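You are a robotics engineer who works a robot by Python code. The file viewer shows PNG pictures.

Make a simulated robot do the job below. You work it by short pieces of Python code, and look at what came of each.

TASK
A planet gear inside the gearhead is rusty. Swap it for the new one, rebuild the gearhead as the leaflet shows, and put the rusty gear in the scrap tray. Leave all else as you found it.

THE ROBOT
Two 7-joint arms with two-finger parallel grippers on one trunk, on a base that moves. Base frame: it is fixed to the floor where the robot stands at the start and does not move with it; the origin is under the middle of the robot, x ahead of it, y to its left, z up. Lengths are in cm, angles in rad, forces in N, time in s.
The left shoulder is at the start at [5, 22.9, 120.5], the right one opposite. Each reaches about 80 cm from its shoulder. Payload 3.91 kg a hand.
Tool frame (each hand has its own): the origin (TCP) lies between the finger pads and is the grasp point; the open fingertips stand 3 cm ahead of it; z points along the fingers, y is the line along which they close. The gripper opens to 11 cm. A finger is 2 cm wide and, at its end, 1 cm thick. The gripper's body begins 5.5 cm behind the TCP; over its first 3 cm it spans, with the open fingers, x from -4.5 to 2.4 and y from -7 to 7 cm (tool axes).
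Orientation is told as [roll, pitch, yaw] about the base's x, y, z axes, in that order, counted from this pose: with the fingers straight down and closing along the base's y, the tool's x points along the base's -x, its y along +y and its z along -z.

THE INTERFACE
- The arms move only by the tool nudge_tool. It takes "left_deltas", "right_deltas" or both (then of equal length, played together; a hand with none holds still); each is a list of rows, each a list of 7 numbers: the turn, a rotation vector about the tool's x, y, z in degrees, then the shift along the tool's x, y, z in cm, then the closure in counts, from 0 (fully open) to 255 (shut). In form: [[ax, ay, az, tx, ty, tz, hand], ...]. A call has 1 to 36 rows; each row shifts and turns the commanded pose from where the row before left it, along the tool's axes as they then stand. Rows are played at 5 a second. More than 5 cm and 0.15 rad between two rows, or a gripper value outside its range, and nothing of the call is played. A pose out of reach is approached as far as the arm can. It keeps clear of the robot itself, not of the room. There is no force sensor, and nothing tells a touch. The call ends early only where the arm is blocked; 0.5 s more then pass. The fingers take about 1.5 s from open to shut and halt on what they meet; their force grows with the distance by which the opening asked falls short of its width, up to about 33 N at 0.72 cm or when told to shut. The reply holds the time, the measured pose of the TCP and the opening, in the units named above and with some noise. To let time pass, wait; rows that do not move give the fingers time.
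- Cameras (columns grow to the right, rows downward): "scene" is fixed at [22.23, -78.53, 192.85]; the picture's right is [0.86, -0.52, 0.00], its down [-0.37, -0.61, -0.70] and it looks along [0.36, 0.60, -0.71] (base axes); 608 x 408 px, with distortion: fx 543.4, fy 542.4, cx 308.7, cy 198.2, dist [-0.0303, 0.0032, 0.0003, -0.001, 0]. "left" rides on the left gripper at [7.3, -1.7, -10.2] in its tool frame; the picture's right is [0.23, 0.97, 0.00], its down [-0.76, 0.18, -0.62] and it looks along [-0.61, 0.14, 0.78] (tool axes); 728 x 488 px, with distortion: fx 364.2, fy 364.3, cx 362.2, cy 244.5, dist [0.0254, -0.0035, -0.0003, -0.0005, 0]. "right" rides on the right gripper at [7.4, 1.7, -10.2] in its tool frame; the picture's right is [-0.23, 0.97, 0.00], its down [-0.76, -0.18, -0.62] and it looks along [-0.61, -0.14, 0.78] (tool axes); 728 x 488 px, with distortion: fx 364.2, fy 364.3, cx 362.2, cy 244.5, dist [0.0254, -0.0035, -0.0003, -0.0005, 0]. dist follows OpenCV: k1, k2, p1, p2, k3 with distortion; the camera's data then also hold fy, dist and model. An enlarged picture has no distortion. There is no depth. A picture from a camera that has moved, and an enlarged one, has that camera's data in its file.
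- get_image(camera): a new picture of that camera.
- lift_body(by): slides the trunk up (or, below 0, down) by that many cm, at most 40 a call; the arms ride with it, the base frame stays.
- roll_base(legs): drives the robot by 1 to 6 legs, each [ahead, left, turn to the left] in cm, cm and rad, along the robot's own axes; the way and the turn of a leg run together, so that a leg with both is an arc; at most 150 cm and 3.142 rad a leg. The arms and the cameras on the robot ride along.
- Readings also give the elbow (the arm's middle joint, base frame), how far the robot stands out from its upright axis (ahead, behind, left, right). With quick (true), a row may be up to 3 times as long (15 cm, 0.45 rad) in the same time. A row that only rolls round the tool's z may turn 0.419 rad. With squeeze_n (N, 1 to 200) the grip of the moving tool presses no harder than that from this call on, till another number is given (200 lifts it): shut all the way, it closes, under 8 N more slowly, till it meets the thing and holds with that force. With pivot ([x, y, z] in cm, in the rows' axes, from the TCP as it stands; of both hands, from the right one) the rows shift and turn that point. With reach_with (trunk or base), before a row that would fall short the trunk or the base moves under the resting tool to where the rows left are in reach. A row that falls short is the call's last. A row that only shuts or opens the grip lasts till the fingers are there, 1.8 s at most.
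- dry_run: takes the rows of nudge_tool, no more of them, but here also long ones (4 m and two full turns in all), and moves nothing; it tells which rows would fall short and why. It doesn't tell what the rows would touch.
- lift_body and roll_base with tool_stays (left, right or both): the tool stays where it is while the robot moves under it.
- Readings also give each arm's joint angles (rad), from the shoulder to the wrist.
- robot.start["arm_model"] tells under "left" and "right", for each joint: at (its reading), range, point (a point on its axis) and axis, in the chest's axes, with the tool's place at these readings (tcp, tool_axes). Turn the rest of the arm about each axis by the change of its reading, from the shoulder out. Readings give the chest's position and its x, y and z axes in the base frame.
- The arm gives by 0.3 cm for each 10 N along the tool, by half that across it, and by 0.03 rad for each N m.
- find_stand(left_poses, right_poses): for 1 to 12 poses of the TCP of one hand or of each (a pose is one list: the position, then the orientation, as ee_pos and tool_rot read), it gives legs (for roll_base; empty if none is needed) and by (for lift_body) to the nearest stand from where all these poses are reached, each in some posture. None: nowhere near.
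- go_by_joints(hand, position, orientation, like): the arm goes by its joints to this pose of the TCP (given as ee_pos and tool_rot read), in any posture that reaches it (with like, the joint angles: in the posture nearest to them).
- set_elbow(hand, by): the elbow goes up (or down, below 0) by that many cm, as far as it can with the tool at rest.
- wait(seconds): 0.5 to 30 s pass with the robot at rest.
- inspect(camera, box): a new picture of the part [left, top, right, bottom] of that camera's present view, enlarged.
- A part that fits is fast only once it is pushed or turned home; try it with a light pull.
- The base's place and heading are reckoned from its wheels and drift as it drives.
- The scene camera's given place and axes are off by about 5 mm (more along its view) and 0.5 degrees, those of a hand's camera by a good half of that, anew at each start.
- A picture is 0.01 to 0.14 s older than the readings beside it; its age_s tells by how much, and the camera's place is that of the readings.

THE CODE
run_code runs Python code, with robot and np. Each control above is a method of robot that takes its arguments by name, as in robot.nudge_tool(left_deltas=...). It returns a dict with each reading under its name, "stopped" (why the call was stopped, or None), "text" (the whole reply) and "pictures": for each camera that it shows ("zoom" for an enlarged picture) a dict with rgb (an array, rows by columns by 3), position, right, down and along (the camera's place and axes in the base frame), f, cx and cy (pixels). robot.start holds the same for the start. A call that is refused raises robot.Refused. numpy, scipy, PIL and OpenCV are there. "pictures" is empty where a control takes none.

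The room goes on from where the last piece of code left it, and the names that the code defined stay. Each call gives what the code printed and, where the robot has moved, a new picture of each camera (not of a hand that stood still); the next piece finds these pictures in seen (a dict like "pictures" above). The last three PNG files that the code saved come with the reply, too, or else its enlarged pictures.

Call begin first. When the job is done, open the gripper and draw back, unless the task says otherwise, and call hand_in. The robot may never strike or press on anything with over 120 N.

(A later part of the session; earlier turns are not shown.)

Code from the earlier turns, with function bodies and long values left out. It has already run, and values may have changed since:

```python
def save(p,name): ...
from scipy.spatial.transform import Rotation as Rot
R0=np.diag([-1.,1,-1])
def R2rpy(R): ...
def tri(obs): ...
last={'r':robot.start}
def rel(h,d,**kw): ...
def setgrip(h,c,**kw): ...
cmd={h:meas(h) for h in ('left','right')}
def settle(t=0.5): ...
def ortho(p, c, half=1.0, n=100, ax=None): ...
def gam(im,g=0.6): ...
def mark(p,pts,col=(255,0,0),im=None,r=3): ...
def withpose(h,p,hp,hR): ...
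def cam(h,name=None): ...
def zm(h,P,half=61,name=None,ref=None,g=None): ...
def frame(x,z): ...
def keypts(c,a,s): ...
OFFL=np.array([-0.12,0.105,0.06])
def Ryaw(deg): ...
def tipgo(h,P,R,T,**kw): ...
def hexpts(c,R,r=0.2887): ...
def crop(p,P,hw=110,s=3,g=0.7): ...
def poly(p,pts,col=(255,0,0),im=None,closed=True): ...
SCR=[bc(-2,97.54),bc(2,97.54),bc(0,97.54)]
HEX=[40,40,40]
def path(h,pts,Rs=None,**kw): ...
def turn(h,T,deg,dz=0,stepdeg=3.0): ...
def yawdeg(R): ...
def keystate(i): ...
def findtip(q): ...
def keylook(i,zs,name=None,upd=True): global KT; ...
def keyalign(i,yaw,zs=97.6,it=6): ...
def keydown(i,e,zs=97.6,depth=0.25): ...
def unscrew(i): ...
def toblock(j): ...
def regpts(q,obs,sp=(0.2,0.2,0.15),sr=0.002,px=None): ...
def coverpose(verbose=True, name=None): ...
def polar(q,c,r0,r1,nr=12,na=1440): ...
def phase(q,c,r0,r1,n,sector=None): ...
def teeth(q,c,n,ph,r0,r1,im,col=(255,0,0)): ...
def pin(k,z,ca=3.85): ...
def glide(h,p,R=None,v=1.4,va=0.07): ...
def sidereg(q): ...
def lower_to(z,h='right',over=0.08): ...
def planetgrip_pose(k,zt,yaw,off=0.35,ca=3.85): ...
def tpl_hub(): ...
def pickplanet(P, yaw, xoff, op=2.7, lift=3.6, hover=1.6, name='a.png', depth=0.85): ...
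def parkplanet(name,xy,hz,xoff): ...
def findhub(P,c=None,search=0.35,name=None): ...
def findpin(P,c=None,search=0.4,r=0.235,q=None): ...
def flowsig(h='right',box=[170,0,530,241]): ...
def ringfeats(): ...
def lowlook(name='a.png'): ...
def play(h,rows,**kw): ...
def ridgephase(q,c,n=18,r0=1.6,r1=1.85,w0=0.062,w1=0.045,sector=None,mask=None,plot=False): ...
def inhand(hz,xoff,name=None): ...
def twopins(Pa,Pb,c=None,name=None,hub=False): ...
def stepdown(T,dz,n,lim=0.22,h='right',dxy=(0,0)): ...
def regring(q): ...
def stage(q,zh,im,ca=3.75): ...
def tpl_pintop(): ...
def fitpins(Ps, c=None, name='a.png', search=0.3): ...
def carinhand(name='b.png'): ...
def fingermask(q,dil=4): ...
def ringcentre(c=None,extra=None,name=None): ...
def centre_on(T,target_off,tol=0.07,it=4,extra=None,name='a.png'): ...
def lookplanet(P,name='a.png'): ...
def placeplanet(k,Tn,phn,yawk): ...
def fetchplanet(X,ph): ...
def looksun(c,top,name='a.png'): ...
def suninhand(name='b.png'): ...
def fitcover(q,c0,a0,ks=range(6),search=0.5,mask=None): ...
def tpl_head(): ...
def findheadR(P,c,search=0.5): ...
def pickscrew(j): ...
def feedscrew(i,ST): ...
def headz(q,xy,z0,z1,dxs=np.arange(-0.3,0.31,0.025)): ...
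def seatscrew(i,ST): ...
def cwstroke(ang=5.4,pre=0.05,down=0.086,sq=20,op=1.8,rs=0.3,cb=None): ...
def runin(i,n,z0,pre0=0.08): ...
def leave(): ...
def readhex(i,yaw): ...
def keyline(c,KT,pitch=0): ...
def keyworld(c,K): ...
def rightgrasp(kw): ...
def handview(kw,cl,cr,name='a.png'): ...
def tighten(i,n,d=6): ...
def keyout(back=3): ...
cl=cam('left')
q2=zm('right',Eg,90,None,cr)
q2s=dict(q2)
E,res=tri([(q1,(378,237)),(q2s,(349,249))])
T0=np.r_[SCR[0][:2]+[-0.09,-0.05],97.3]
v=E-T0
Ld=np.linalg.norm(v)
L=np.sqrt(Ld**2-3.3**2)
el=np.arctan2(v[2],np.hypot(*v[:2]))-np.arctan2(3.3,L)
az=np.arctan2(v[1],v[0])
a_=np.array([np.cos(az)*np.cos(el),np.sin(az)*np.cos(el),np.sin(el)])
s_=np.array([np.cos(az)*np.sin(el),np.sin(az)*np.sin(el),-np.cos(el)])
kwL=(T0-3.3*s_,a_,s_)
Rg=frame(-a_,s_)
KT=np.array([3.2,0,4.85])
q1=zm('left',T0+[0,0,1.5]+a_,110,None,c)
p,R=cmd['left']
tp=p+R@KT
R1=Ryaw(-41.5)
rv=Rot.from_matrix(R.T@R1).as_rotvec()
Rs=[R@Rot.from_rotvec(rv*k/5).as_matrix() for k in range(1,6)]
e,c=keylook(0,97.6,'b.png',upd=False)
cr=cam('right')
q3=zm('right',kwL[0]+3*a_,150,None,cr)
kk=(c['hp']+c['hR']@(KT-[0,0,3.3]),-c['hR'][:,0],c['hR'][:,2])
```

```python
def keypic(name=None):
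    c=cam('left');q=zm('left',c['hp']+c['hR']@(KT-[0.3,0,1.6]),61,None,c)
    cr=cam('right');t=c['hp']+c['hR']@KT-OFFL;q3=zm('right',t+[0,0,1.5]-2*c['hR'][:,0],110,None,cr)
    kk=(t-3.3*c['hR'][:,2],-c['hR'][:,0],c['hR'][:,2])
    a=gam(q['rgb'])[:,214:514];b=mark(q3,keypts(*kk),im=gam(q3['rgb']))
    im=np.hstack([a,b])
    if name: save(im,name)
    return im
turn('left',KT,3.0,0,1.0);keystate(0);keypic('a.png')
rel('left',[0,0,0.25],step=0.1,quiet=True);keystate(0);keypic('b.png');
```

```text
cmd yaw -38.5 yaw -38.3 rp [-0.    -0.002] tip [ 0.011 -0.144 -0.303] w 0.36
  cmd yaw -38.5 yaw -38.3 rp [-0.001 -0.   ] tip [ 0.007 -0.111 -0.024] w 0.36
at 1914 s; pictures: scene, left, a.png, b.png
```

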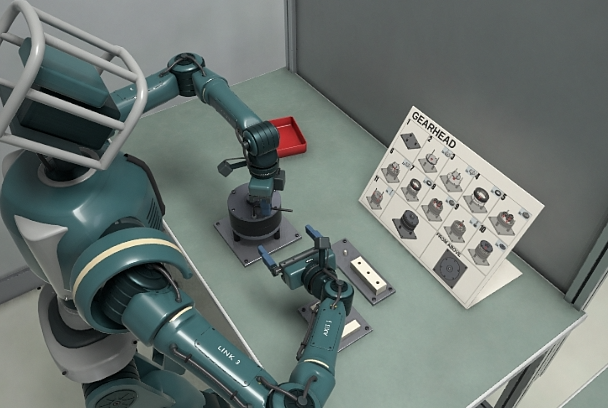

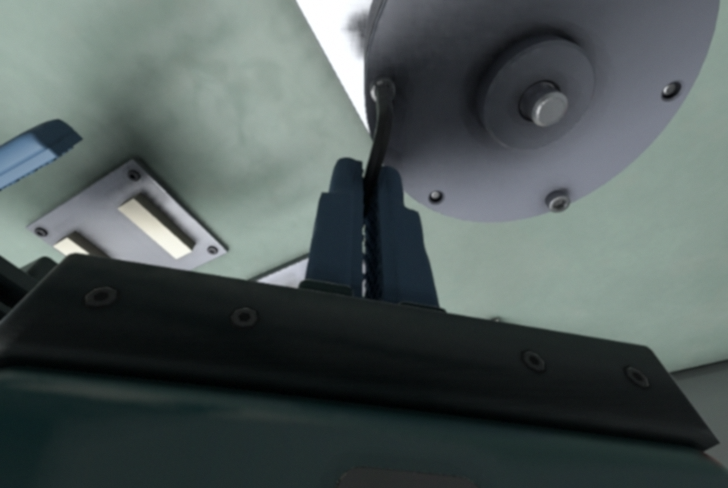

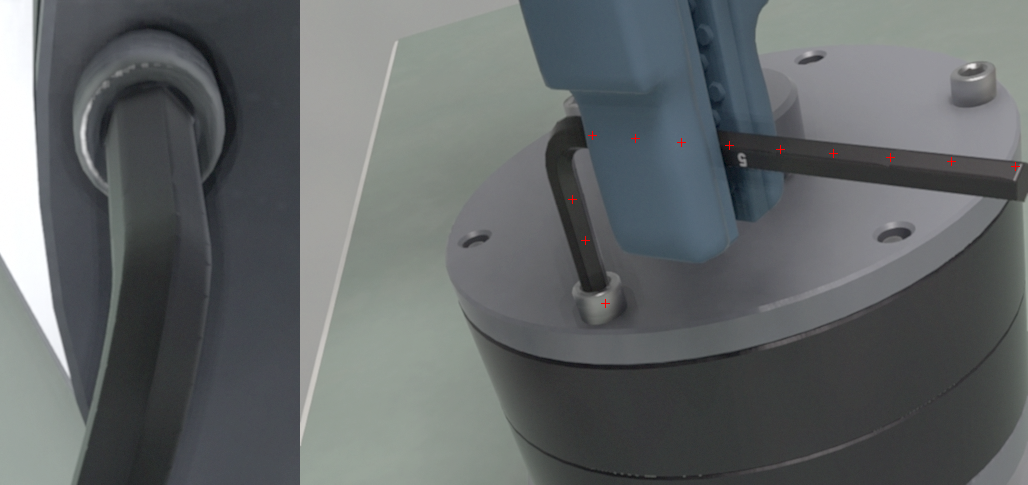

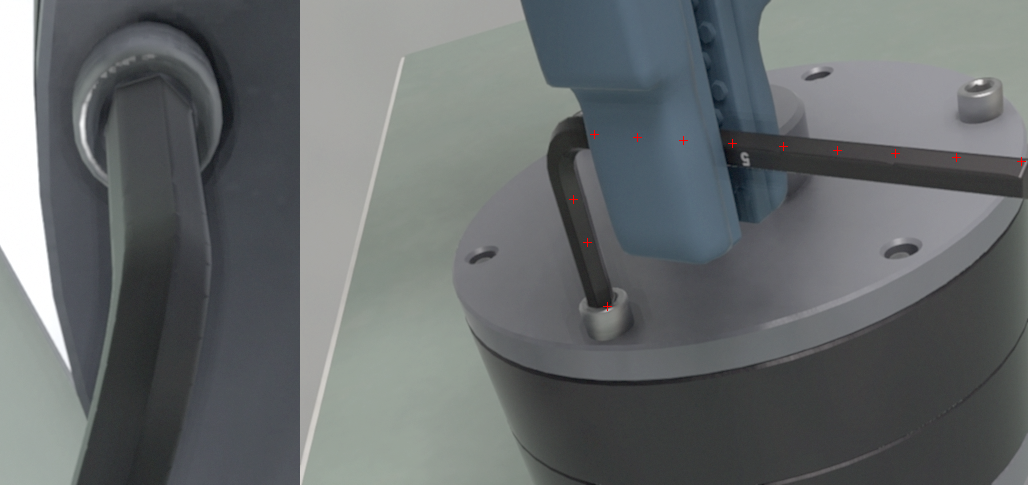

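```python
rel('left',[0,0,0.3],step=0.1,quiet=True);keystate(0);keypic('a.png')
rel('left',[0,0,0.6],step=0.2,quiet=True);c=keystate(0);keypic('b.png');
```

```text
cmd yaw -38.5 yaw -38.2 rp [-0.002 -0.002] tip [ 0.006 -0.298  0.126] w 0.36
  cmd yaw -38.5 yaw -38.2 rp [-0.001 -0.002] tip [-0.078 -0.058  0.837] w 0.36
at 1917 s; pictures: scene, left, a.png, b.png
```

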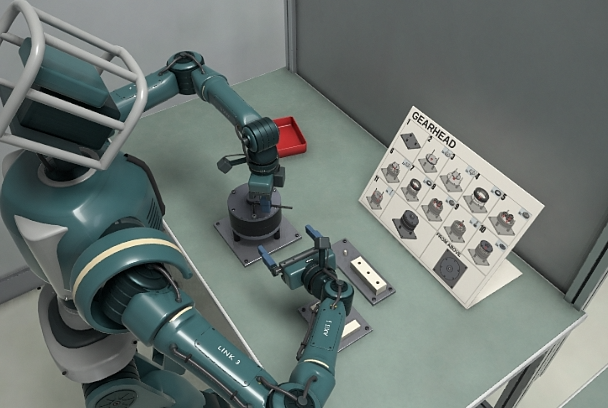

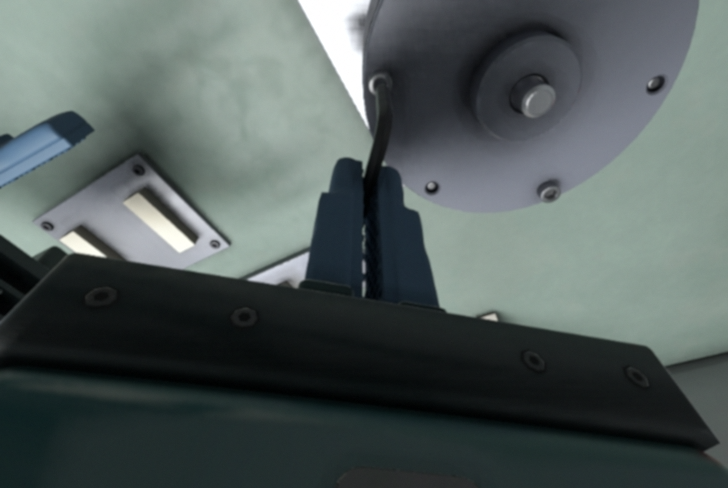

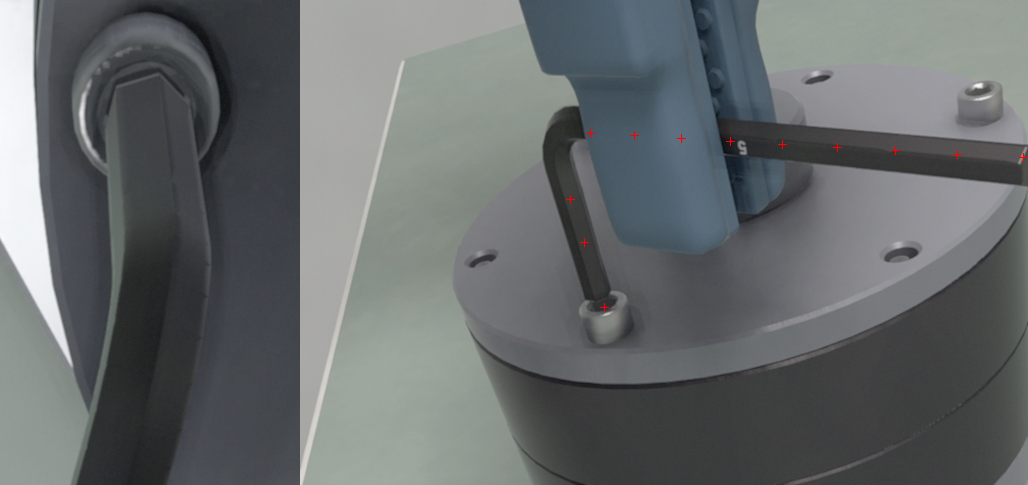

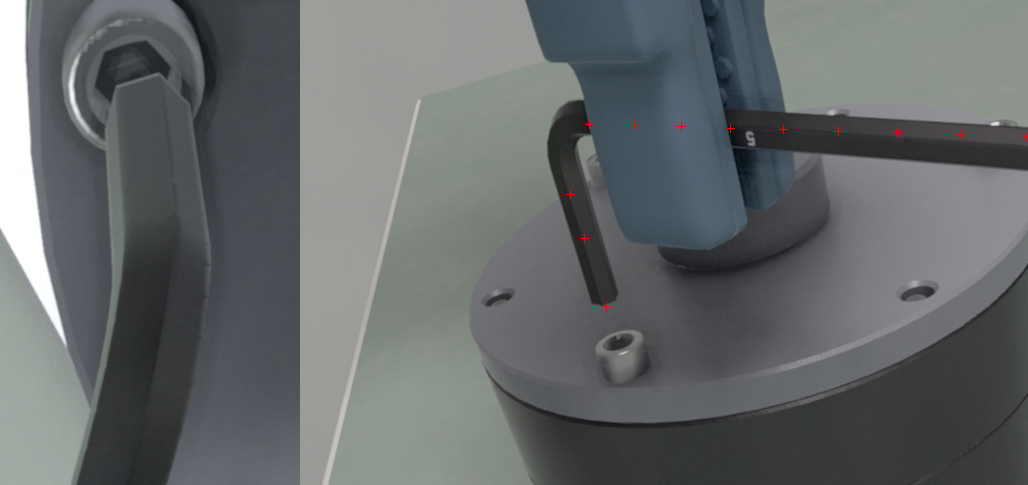

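```python
KT=np.array([3.2,0,4.8])
rel('left',[0,0,3],step=1,quiet=True)
turn('left',KT,140-yawdeg(cmd['left'][1]),0.0,6.0)
settle();c=cam('left');t=c['hp']+c['hR']@KT;q=zm('left',t,61,None,c);K2,s=findtip(q);print(K2,s)
a=crop(q,t,hw=150,s=2);save(poly(a,hexpts(c['hp']+c['hR']@K2,c['hR'])),'b.png')
if s>0.6:KT=K2
a=readhex(0,142);HEX[0]=a
print(last['r']['left_gripper_width'])
```

```text
[ 3.175 -0.021  4.8  ] 0.8881074786186218
left at [ 53.881   6.599 108.457] rpy [0.    0.001 2.485] e [-0.154  0.14   0.057] ea [-0.001 -0.001  0.006] w 0.36 q7 0.915
left at [ 54.118   6.447 105.705] rpy [0.001 0.002 2.484] e [ 0.084 -0.012  0.105] ea [-0.002 -0.001  0.006] w 0.36 q7 0.929
hex 0 [56.677  4.395 97.6  ] 0.2470960586118911 47.59627307708985 0.8382696509361267
0.36
at 1927 s; pictures: scene, left, b.png, c.png
```

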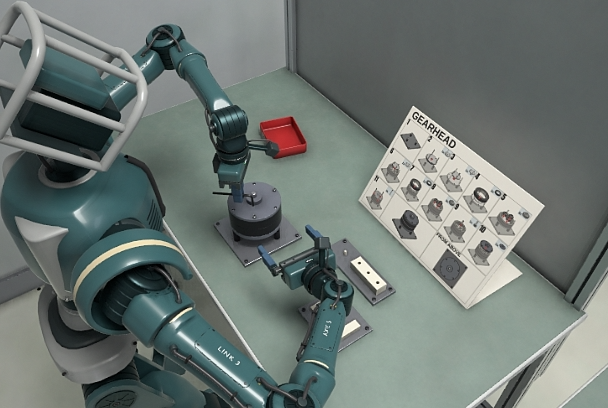

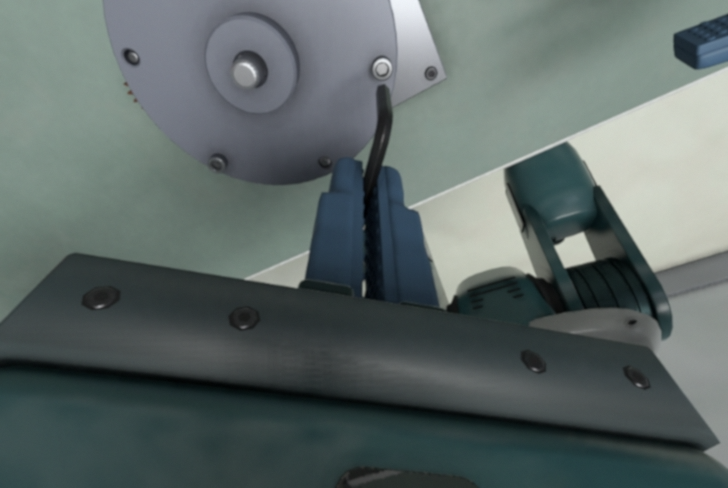

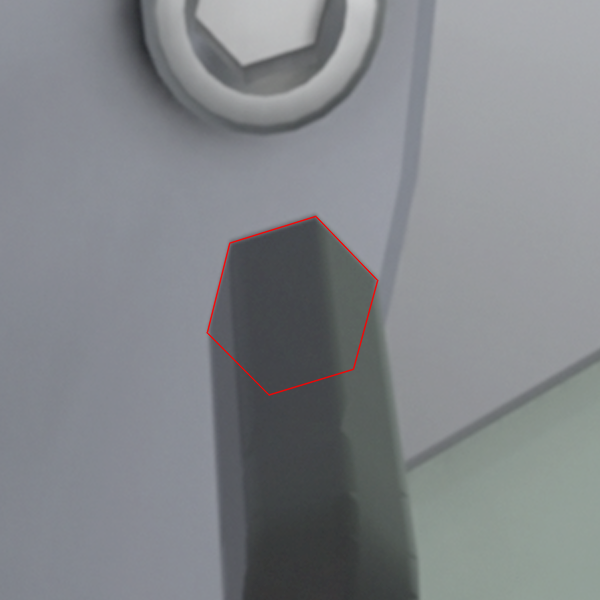

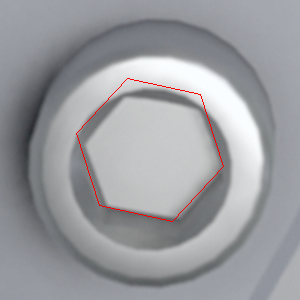

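```python
y=HEX[0]+30+120;print(y)
turn('left',KT,y-yawdeg(cmd['left'][1]),0.0,6.0)
e=keyalign(0,y,it=4)
```

```text
197.59627307708985
left at [ 53.591   3.527 103.599] rpy [ 0.001  0.001 -2.834] e [ 0.062 -0.014 -0.061] ea [-0.001 -0.001  0.   ] w 0.36 q7 1.943
  KT [ 3.172 -0.031  4.8  ] 0.82 head [-0.061  0.01   0.12 ] 0.68 err [0.003 0.087 1.142]
  KT [ 3.172 -0.031  4.8  ] 0 head [-0.145 -0.038  0.12 ] 0.56 err [0.042 0.13  0.292]
  KT [ 3.172 -0.031  4.8  ] 0 head [-0.114 -0.034  0.12 ] 0.76 err [-0.013  0.031  0.267]
at 1934 s; pictures: scene, left, a.png
```

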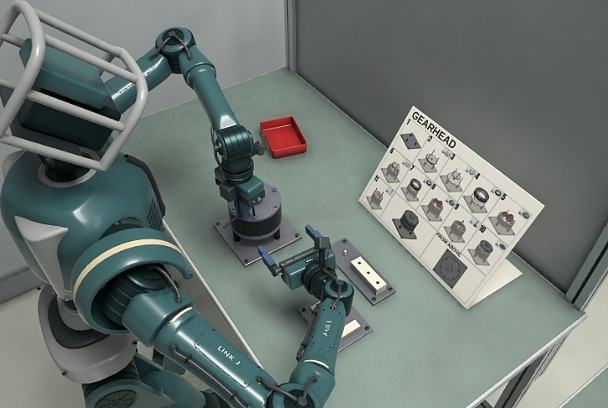

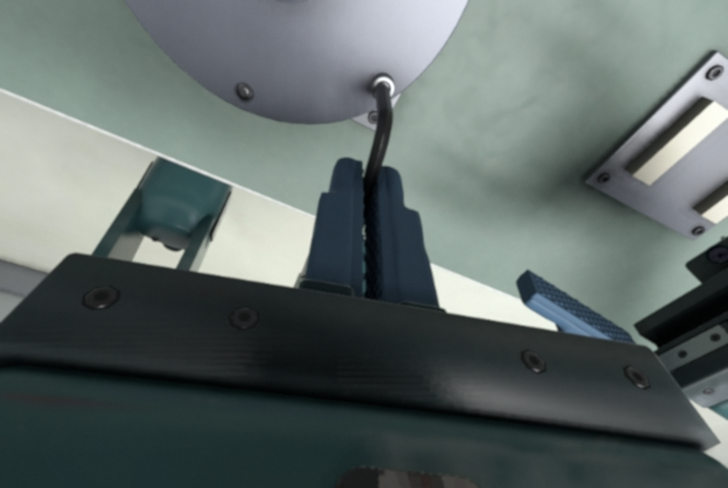

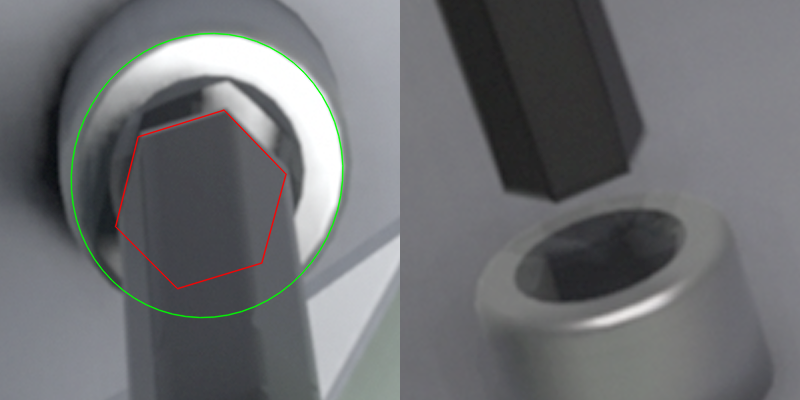

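```python
e=keydown(0,e,depth=0.32);keystate(0)
def tighten(i,n,d=6,lim=0.9):
    ims=[];w0=last['r']['left_gripper_width']
    for k in range(n):
        turn('left',KT,-d,0,2.0);c=keystate(i)
        t=c['hp']+c['hR']@KT;q=zm('left',t,61,None,c);a=crop(q,t,hw=90,s=1);ims.append(poly(a,hexpts(t,c['hR'])))
        lag=(yawdeg(c['hR'])-yawdeg(cmd['left'][1])+180)%360-180
        if lag>lim or last['r']['left_gripper_width']>w0+0.05: print('stall?',lag);break
    while len(ims)%5: ims.append(np.zeros_like(ims[0]))
    save(np.vstack([np.hstack(ims[j:j+5]) for j in range(0,len(ims),5)]),'c.png')
    return keylook(i,97.6,'a.png',upd=False)
tighten(0,10,6);
```

```text
KT [ 3.172 -0.031  4.8  ] 0 head [-0.123 -0.033  0.12 ] 0.84 err [ 0.005  0.003 -0.122]
  cmd yaw -162.4 yaw -162.3 rp [ 0.001 -0.001] tip [ 0.001 -0.136 -0.057] w 0.36
  cmd yaw -168.4 yaw -168.1 rp [ 0.002 -0.003] tip [-0.052 -0.156 -0.1  ] w 0.36
  cmd yaw -174.4 yaw -174.3 rp [ 0.003 -0.001] tip [ 0.026 -0.193 -0.13 ] w 0.41
  cmd yaw 179.6 yaw 179.7 rp [ 0.002 -0.002] tip [ 0.006 -0.154 -0.081] w 0.41
  cmd yaw 173.6 yaw 174.5 rp [-0.002 -0.006] tip [-0.036 -0.212 -0.101] w 0.42
stall? 0.8982806382965975
  KT [ 3.172 -0.031  4.8  ] 0 head [-0.145 -0.039  0.12 ] 0.84 err [-0.011 -0.068 -0.161]
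at 1943 s; pictures: scene, left, b.png, c.png, a.png
```

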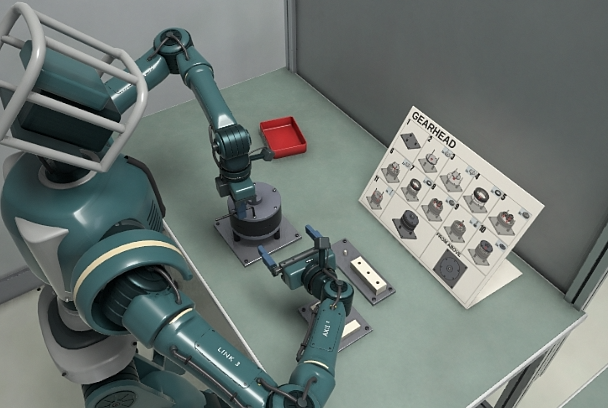

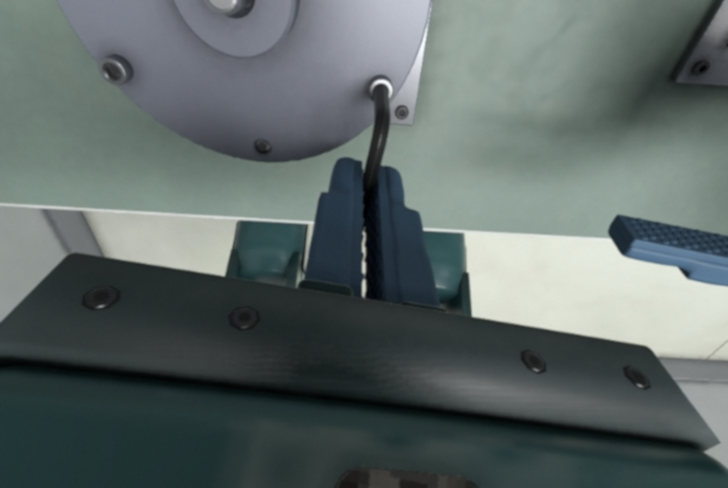

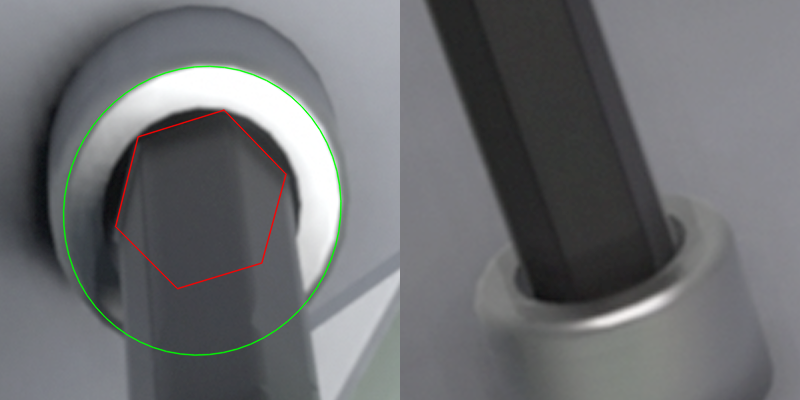

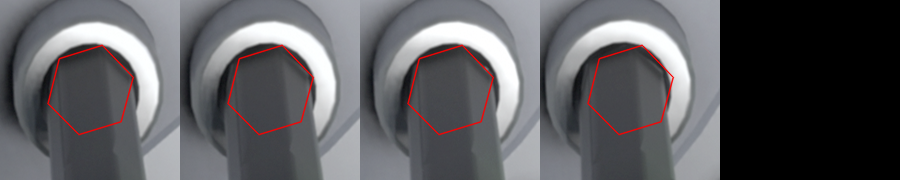

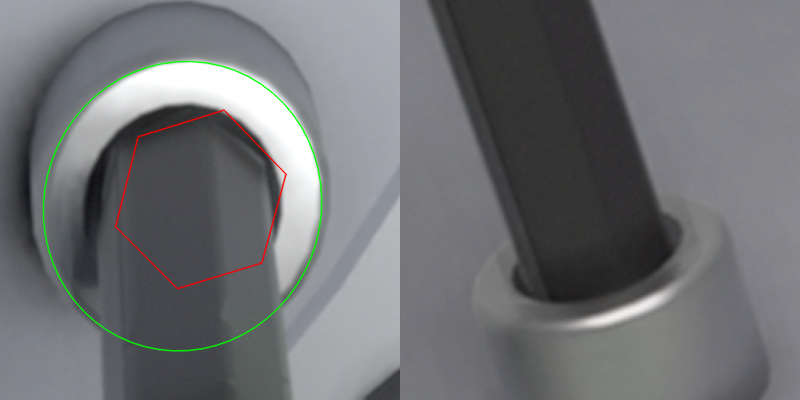

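```python
turn('left',KT,5,0,1.5);keystate(0)
rel('left',[0,0,-0.14],step=0.07,quiet=True);keystate(0)
turn('left',KT,-3,0,1.5)
tighten(0,5,2,lim=1.6);
```

```text
cmd yaw 178.6 yaw 178.4 rp [-0.001 -0.   ] tip [-0.018 -0.132 -0.114] w 0.38
  cmd yaw 178.6 yaw 178.4 rp [0.001 0.003] tip [ 0.055 -0.153 -0.144] w 0.38
  cmd yaw 173.6 yaw 174.6 rp [ 0.004 -0.005] tip [-0.037 -0.303 -0.097] w 0.41
  cmd yaw 171.6 yaw 172.6 rp [ 0.008 -0.004] tip [ 0.027 -0.334 -0.149] w 0.5
stall? 0.987742691335086
  KT [ 3.172 -0.031  4.8  ] 0 head [-0.08  -0.043  0.12 ] 0.84 err [-0.013 -0.186 -0.209]
at 1948 s; pictures: scene, c.png, a.png
```

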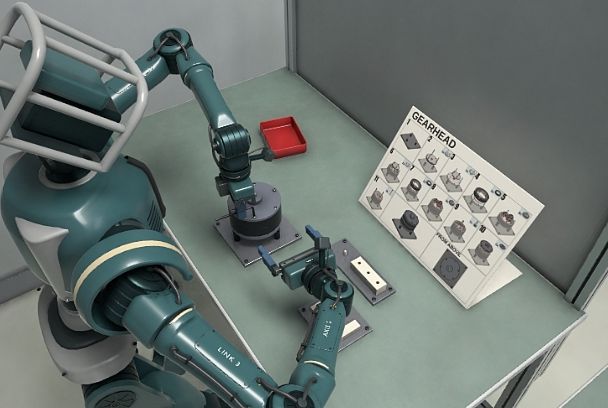

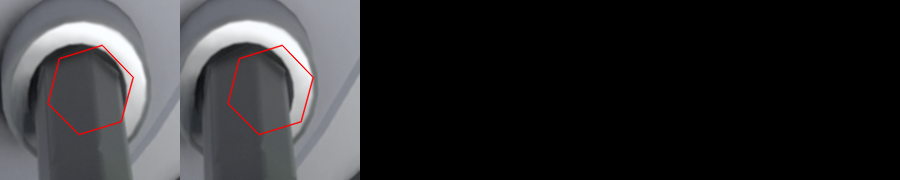

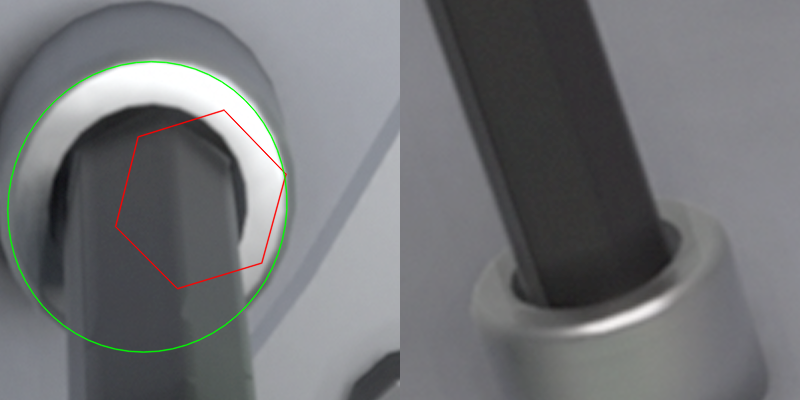

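```python
def keyyaw(name=None):
    # yaw of the long arm in the world, from the left camera: edges of the long arm between bend and fingers
    c=cam('left');P=c['hp']+c['hR']@np.array([1.9,0,KT[2]-3.3]);q=zm('left',P,61,None,c)
    im=gam(ortho(q,P,1.2,360)) 
    return im,c
i1,c1=keyyaw();s1=keypic()
turn('left',KT,-2,0,1.0);keystate(0)
i2,c2=keyyaw();s2=keypic()
save(np.hstack([i1,i2]),'a.png');save(s1,'b.png');save(s2,'c.png')
```

```text
cmd yaw 169.6 yaw 170.5 rp [ 0.007 -0.001] tip [ 0.012 -0.293 -0.167] w 0.54
at 1949 s; pictures: scene, a.png, b.png, c.png
```

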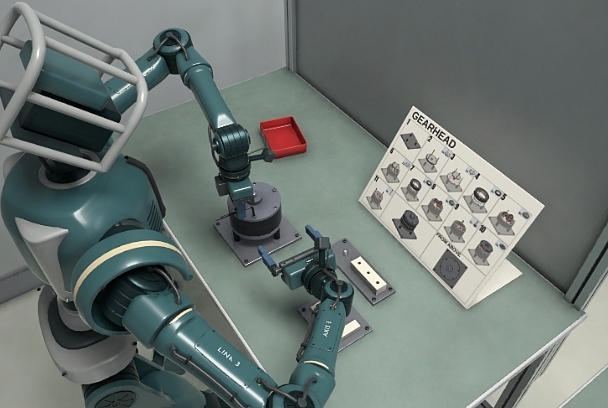

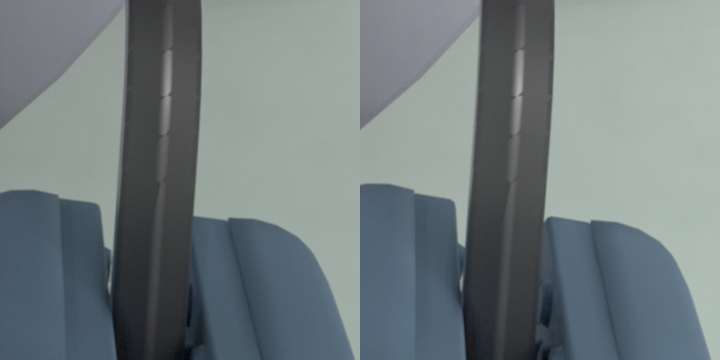

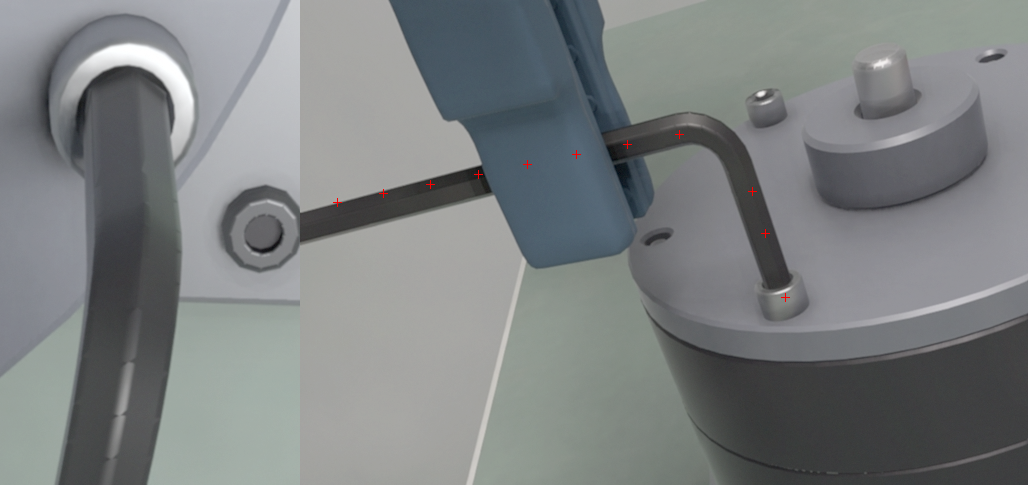

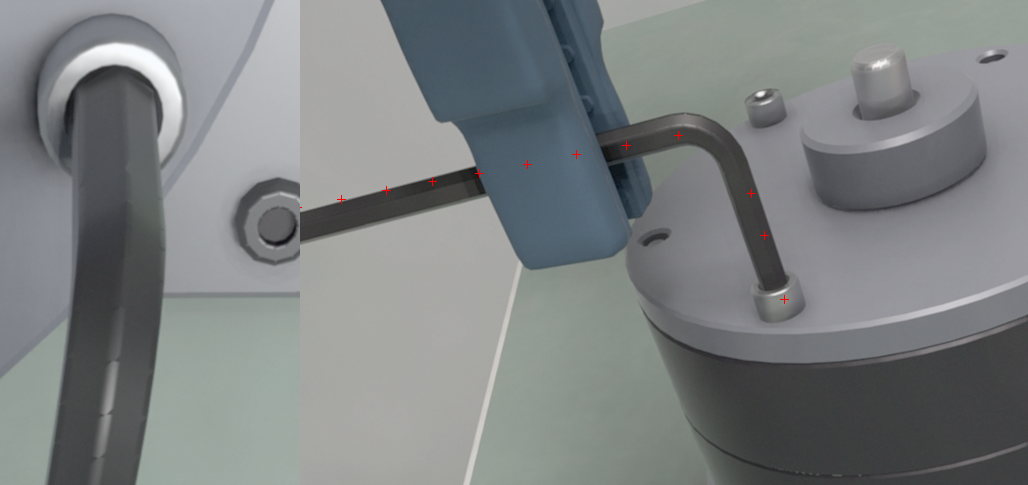

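```python
turn('left',KT,9.3,0,1.5);keystate(0);keypic('a.png')
rel('left',[0,0,0.3],step=0.1,quiet=True);keystate(0);keypic('b.png');
```

```text
cmd yaw 178.9 yaw 178.4 rp [0.002 0.005] tip [ 0.055 -0.105 -0.219] w 0.38
  cmd yaw 178.9 yaw 179.0 rp [ 0.001 -0.   ] tip [-0.134 -0.065  0.057] w 0.38
at 1953 s; pictures: scene, left, a.png, b.png
```

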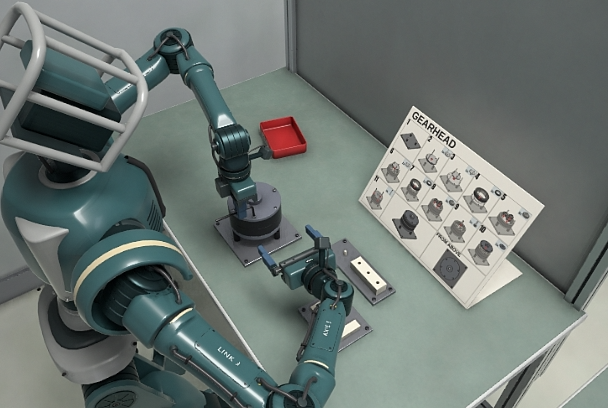

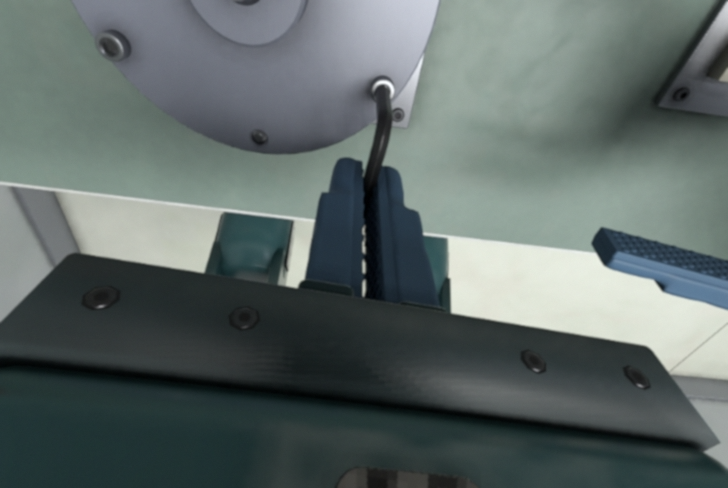

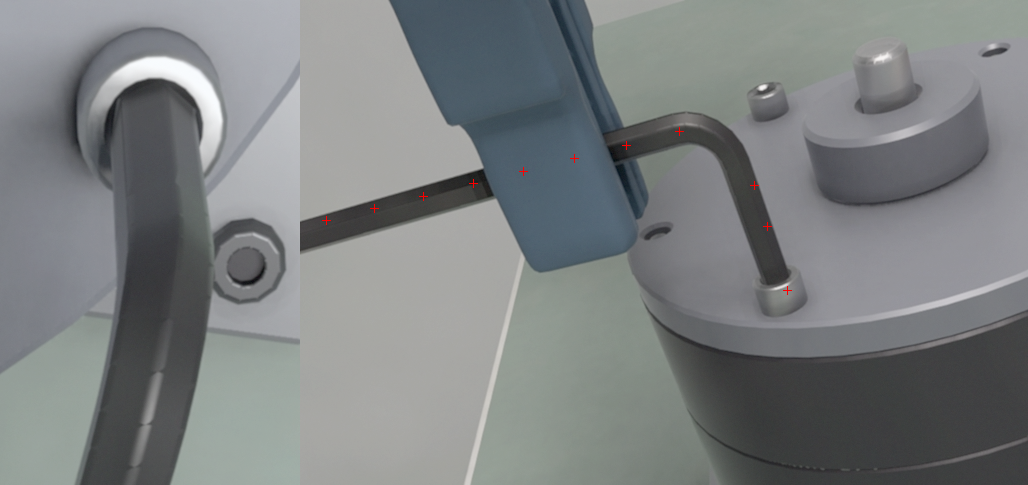

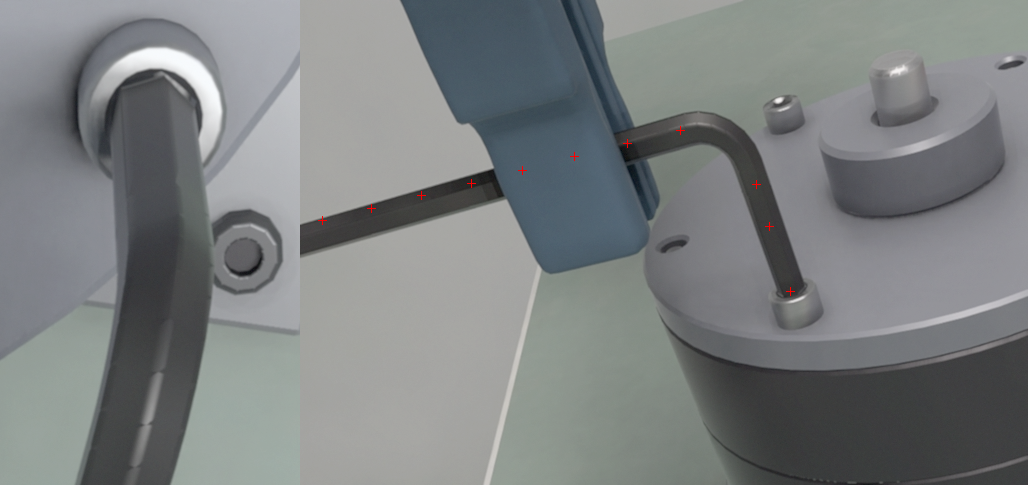

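```python
def wchk():
    assert last['r']['left_gripper_width']>0.3,'key lost'
rel('left',[0,0,0.6],step=0.15,quiet=True);wchk();rel('left',[0,0,2.2],step=0.7,quiet=True);wchk()
HEX[0]=readhex(0,179);wchk()
rel('left',[0,0,3],step=1,quiet=True)
HEX[1]=readhex(1,192);wchk()
y=HEX[1]+30+60*round((195-HEX[1]-30)/60);print('yaw',y)
e=keyalign(1,y,it=4)
```

```text
left at [ 53.487   4.586 108.4  ] rpy [ 0.002 -0.     3.124] e [ 0.11   0.042 -0.   ] ea [-0.002  0.001 -0.   ] w 0.38 q7 1.578
left at [ 53.471   4.649 105.515] rpy [ 0.001 -0.001  3.124] e [ 0.093  0.104 -0.085] ea [-0.001  0.001 -0.   ] w 0.38 q7 1.595
hex 0 [56.517  4.492 97.6  ] 0.24316683139828688 37.05534352147154 0.8306533694267273
left at [ 53.001  13.885 108.393] rpy [ 0.003 -0.005 -2.932] e [ 0.222  0.031 -0.007] ea [-0.004  0.004  0.001] w 0.38 q7 1.669
left at [ 52.884  13.853 105.602] rpy [ 0.004 -0.005 -2.932] e [ 0.105 -0.001  0.002] ea [-0.004  0.004  0.   ] w 0.38 q7 1.691
hex 1 [55.947 14.537 97.6  ] 0.2512493326335185 43.10249246909063 0.8335453867912292
yaw 193.10249246909063
left at [ 52.779  13.82  103.71 ] rpy [-0.003  0.001 -2.905] e [-0.013  0.026  0.05 ] ea [ 0.003 -0.     0.008] w 0.38 q7 1.74
  KT [ 3.126 -0.022  4.8  ] 0.83 head [-0.149  0.173  0.12 ] 0.71 err [-0.031 -0.021  1.254]
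  KT [ 3.126 -0.022  4.8  ] 0 head [-0.108  0.12   0.12 ] 0.72 err [-0.053 -0.05   0.329]
  KT [ 3.126 -0.022  4.8  ] 0 head [-0.112  0.12   0.12 ] 0.72 err [-0.049 -0.046  0.334]
  KT [ 3.126 -0.022  4.8  ] 0 head [-0.167  0.134  0.12 ] 0.72 err [0.002 0.039 0.314]
at 1967 s; pictures: scene, left, c.png, a.png
```

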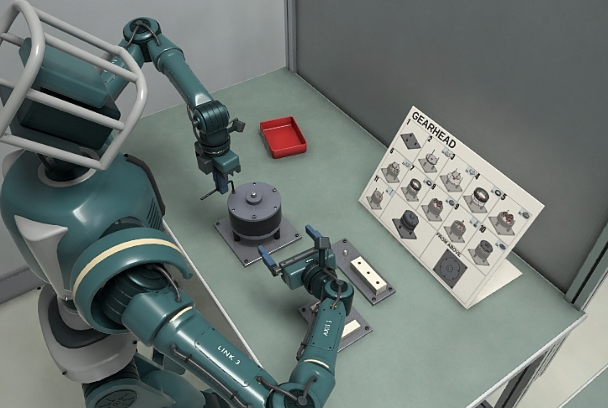

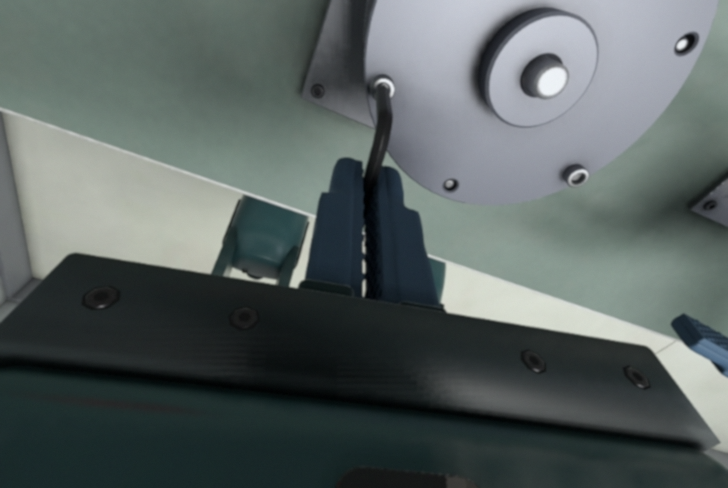

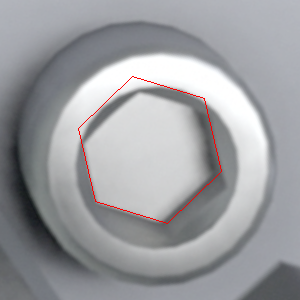

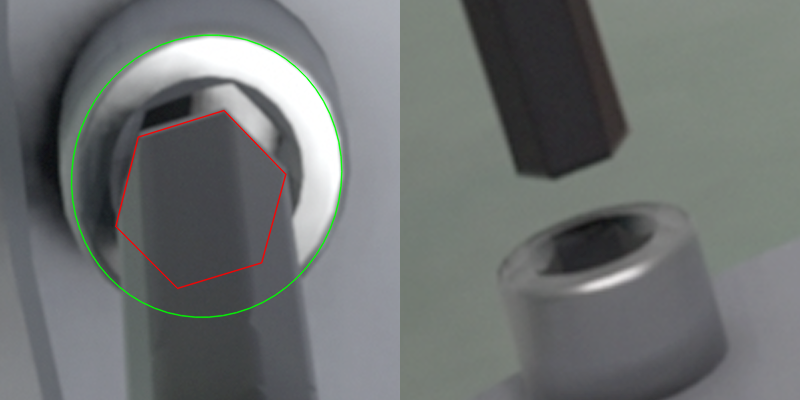

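```python
e=keydown(1,e,depth=0.34);keystate(1)
tighten(1,10,6,lim=0.8);
```

```text
KT [ 3.126 -0.022  4.8  ] 0 head [-0.16   0.118  0.12 ] 0.77 err [ 0.003  0.016 -0.23 ]
  cmd yaw -166.9 yaw -166.6 rp [-0.001  0.   ] tip [-0.038  0.039 -0.17 ] w 0.38
  cmd yaw -172.9 yaw -172.7 rp [-0.004  0.004] tip [-0.073  0.003 -0.188] w 0.38
  cmd yaw -178.9 yaw -178.5 rp [ 0.001 -0.   ] tip [ 0.011 -0.049 -0.162] w 0.38
  cmd yaw 175.1 yaw 175.4 rp [-0.005  0.005] tip [-0.022  0.007 -0.211] w 0.38
  cmd yaw 169.1 yaw 169.5 rp [-0.004  0.006] tip [-0.073  0.068 -0.135] w 0.38
  cmd yaw 163.1 yaw 163.6 rp [-0.002  0.   ] tip [ 0.029  0.013 -0.135] w 0.38
  cmd yaw 157.1 yaw 157.8 rp [-0.001  0.003] tip [-0.011  0.041 -0.146] w 0.38
  cmd yaw 151.1 yaw 151.4 rp [-0.006  0.005] tip [-0.026  0.008 -0.131] w 0.38
  cmd yaw 145.1 yaw 145.6 rp [-0.007  0.002] tip [ 0.065  0.036 -0.135] w 0.38
  cmd yaw 139.1 yaw 139.8 rp [-0.002  0.004] tip [-0.056 -0.026 -0.217] w 0.37
  cmd yaw 133.1 yaw 133.8 rp [-0.006  0.005] tip [ 0.035  0.022 -0.121] w 0.4
  KT [ 3.126 -0.022  4.8  ] 0 head [-0.097  0.115  0.12 ] 0.85 err [ 0.013  0.012 -0.181]
at 1984 s; pictures: scene, left, b.png, c.png, a.png
```

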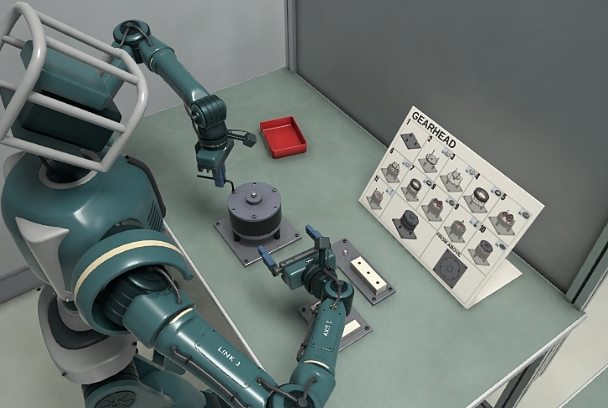

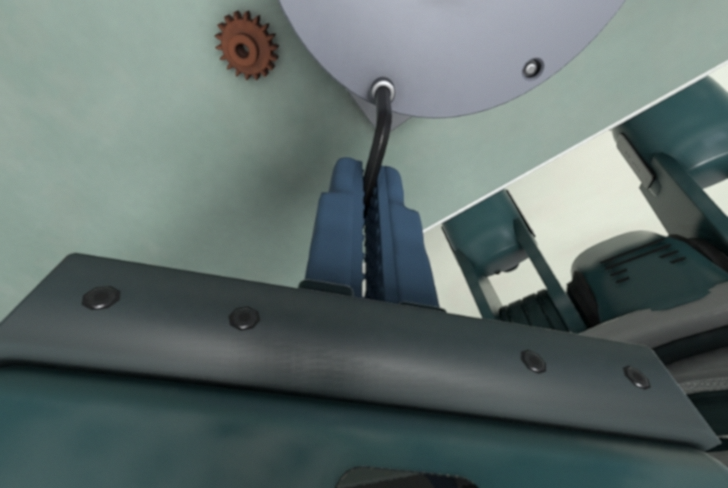

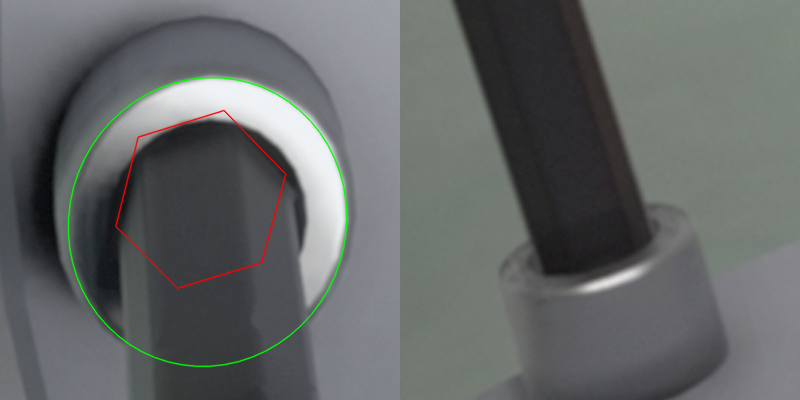

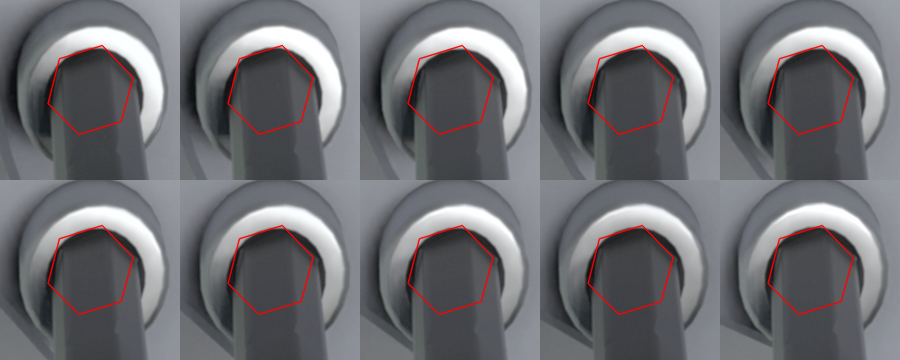

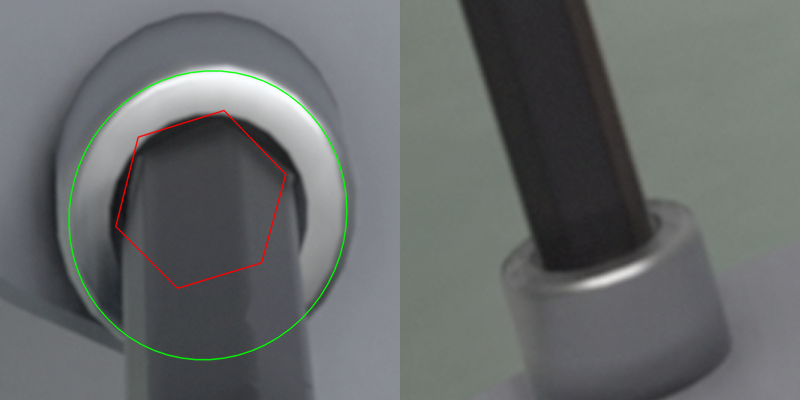

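```python
rel('left',[0,0,-0.07],step=0.07,quiet=True)
tighten(1,15,6,lim=1.1);
```

```text
cmd yaw 127.1 yaw 127.8 rp [-0.003  0.005] tip [ 0.052  0.008 -0.213] w 0.4
  cmd yaw 121.1 yaw 121.4 rp [-0.006  0.005] tip [-0.001  0.045 -0.101] w 0.4
  cmd yaw 115.1 yaw 115.5 rp [-0.004  0.002] tip [ 0.073  0.03  -0.198] w 0.4
  cmd yaw 109.1 yaw 109.6 rp [-0.008 -0.001] tip [-0.025  0.025 -0.215] w 0.4
  cmd yaw 103.1 yaw 103.6 rp [-0.005  0.002] tip [ 0.053 -0.005 -0.174] w 0.4
  cmd yaw 97.1 yaw 97.9 rp [-0.002 -0.002] tip [ 0.07  -0.071 -0.164] w 0.4
  cmd yaw 91.1 yaw 91.6 rp [-0.003  0.001] tip [-0.041  0.019 -0.151] w 0.4
  cmd yaw 85.1 yaw 85.4 rp [-0.    -0.002] tip [ 0.016  0.053 -0.152] w 0.4
  cmd yaw 79.1 yaw 79.8 rp [-0.004 -0.001] tip [-0.094  0.026 -0.191] w 0.4
  cmd yaw 73.1 yaw 73.6 rp [-0.005 -0.001] tip [-0.031 -0.037 -0.111] w 0.4
  cmd yaw 67.1 yaw 67.5 rp [-0.003 -0.004] tip [-0.076  0.046 -0.148] w 0.4
  cmd yaw 61.1 yaw 62.4 rp [ 0.005 -0.005] tip [-0.115  0.132 -0.126] w 0.43
stall? 1.3174832704999346
  KT [ 3.126 -0.022  4.8  ] 0 head [-0.061  0.142  0.12 ] 0.68 err [-0.174  0.094 -0.186]
at 2001 s; pictures: scene, left, c.png, a.png
```

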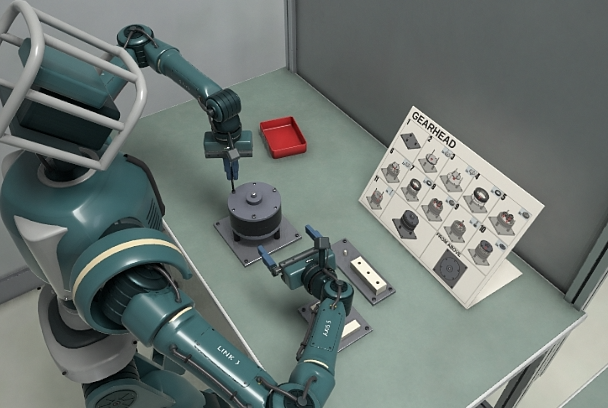

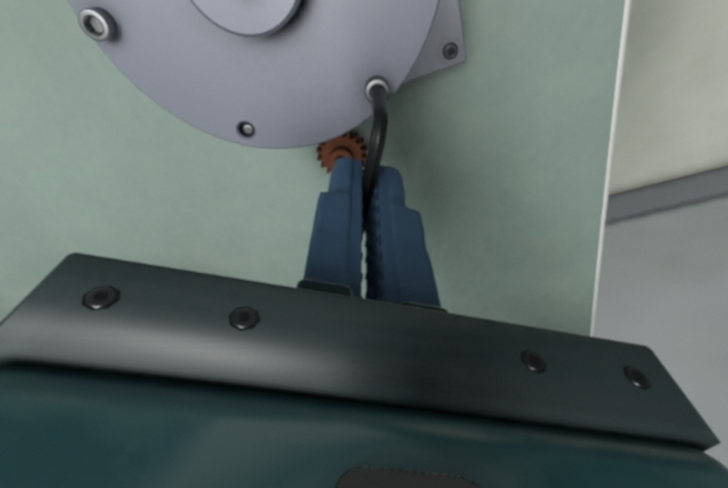

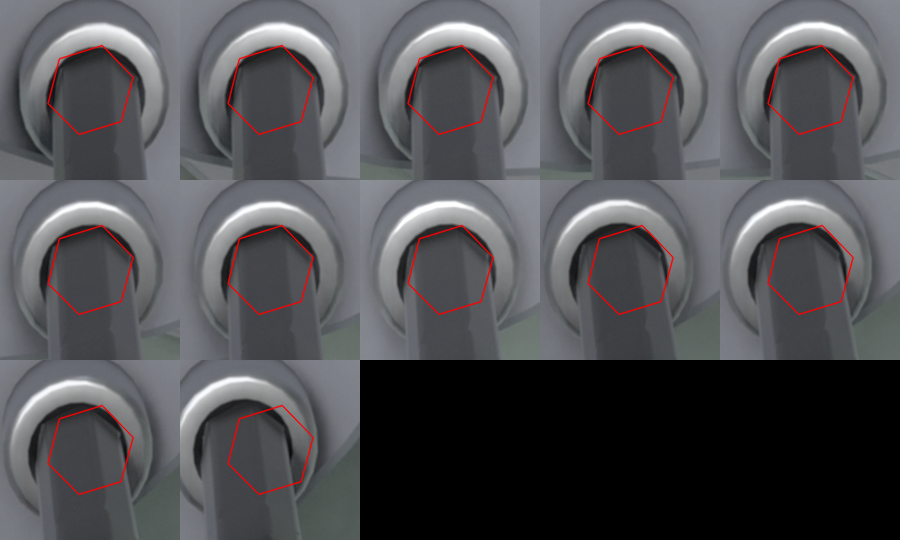

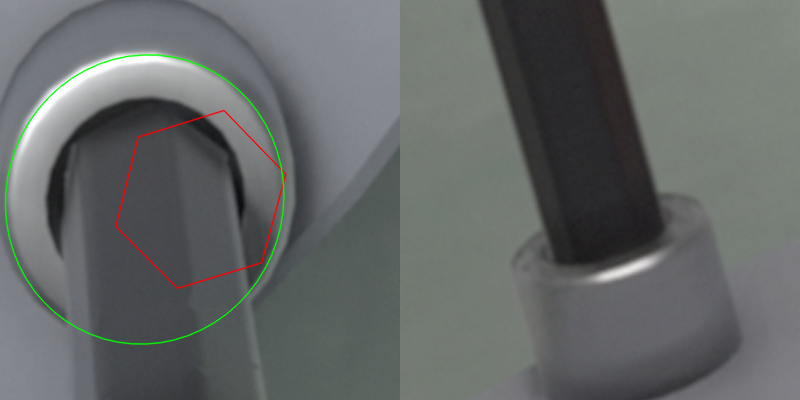

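```python
def keyhead():
    c=cam('left');P=c['hp']+c['hR']@np.array([1.75,0,KT[2]-3.3]);q=zm('left',P,61,None,c)
    qt=withpose('left',q,np.zeros(3),R0);Pt=R0@np.array([1.75,0,KT[2]-3.3])
    im=gam(ortho(qt,Pt,1.0,300));return im,c
turn('left',KT,8,0,1.5);keystate(1)
rel('left',[0,0,-0.14],step=0.07,quiet=True);keystate(1)
ims=[keyhead()[0]]
turn('left',KT,-6,0,1.5);keystate(1);ims.append(keyhead()[0])
for k in range(3):
    turn('left',KT,-2,0,1.0);keystate(1);ims.append(keyhead()[0])
    if last['r']['left_gripper_width']>0.52:break
save(np.hstack(ims),'c.png');keylook(1,97.6,'a.png',upd=False);
```

```text
cmd yaw 69.1 yaw 68.9 rp [-0.002 -0.003] tip [ 0.047  0.053 -0.123] w 0.38
  cmd yaw 69.1 yaw 69.0 rp [-0.005  0.001] tip [-0.029  0.079 -0.213] w 0.38
  cmd yaw 63.1 yaw 64.2 rp [ 0.005 -0.009] tip [-0.05   0.141 -0.199] w 0.43
  cmd yaw 61.1 yaw 62.4 rp [ 0.002 -0.01 ] tip [-0.077  0.101 -0.251] w 0.48
  cmd yaw 59.1 yaw 60.4 rp [ 0.009 -0.008] tip [-0.186  0.104 -0.141] w 0.51
  cmd yaw 57.1 yaw 58.5 rp [ 0.003 -0.007] tip [-0.208  0.184 -0.182] w 0.58
  KT [ 3.126 -0.022  4.8  ] 0 head [0.006 0.126 0.12 ] 0.67 err [-0.334  0.162 -0.242]
at 2009 s; pictures: scene, left, c.png, a.png
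```

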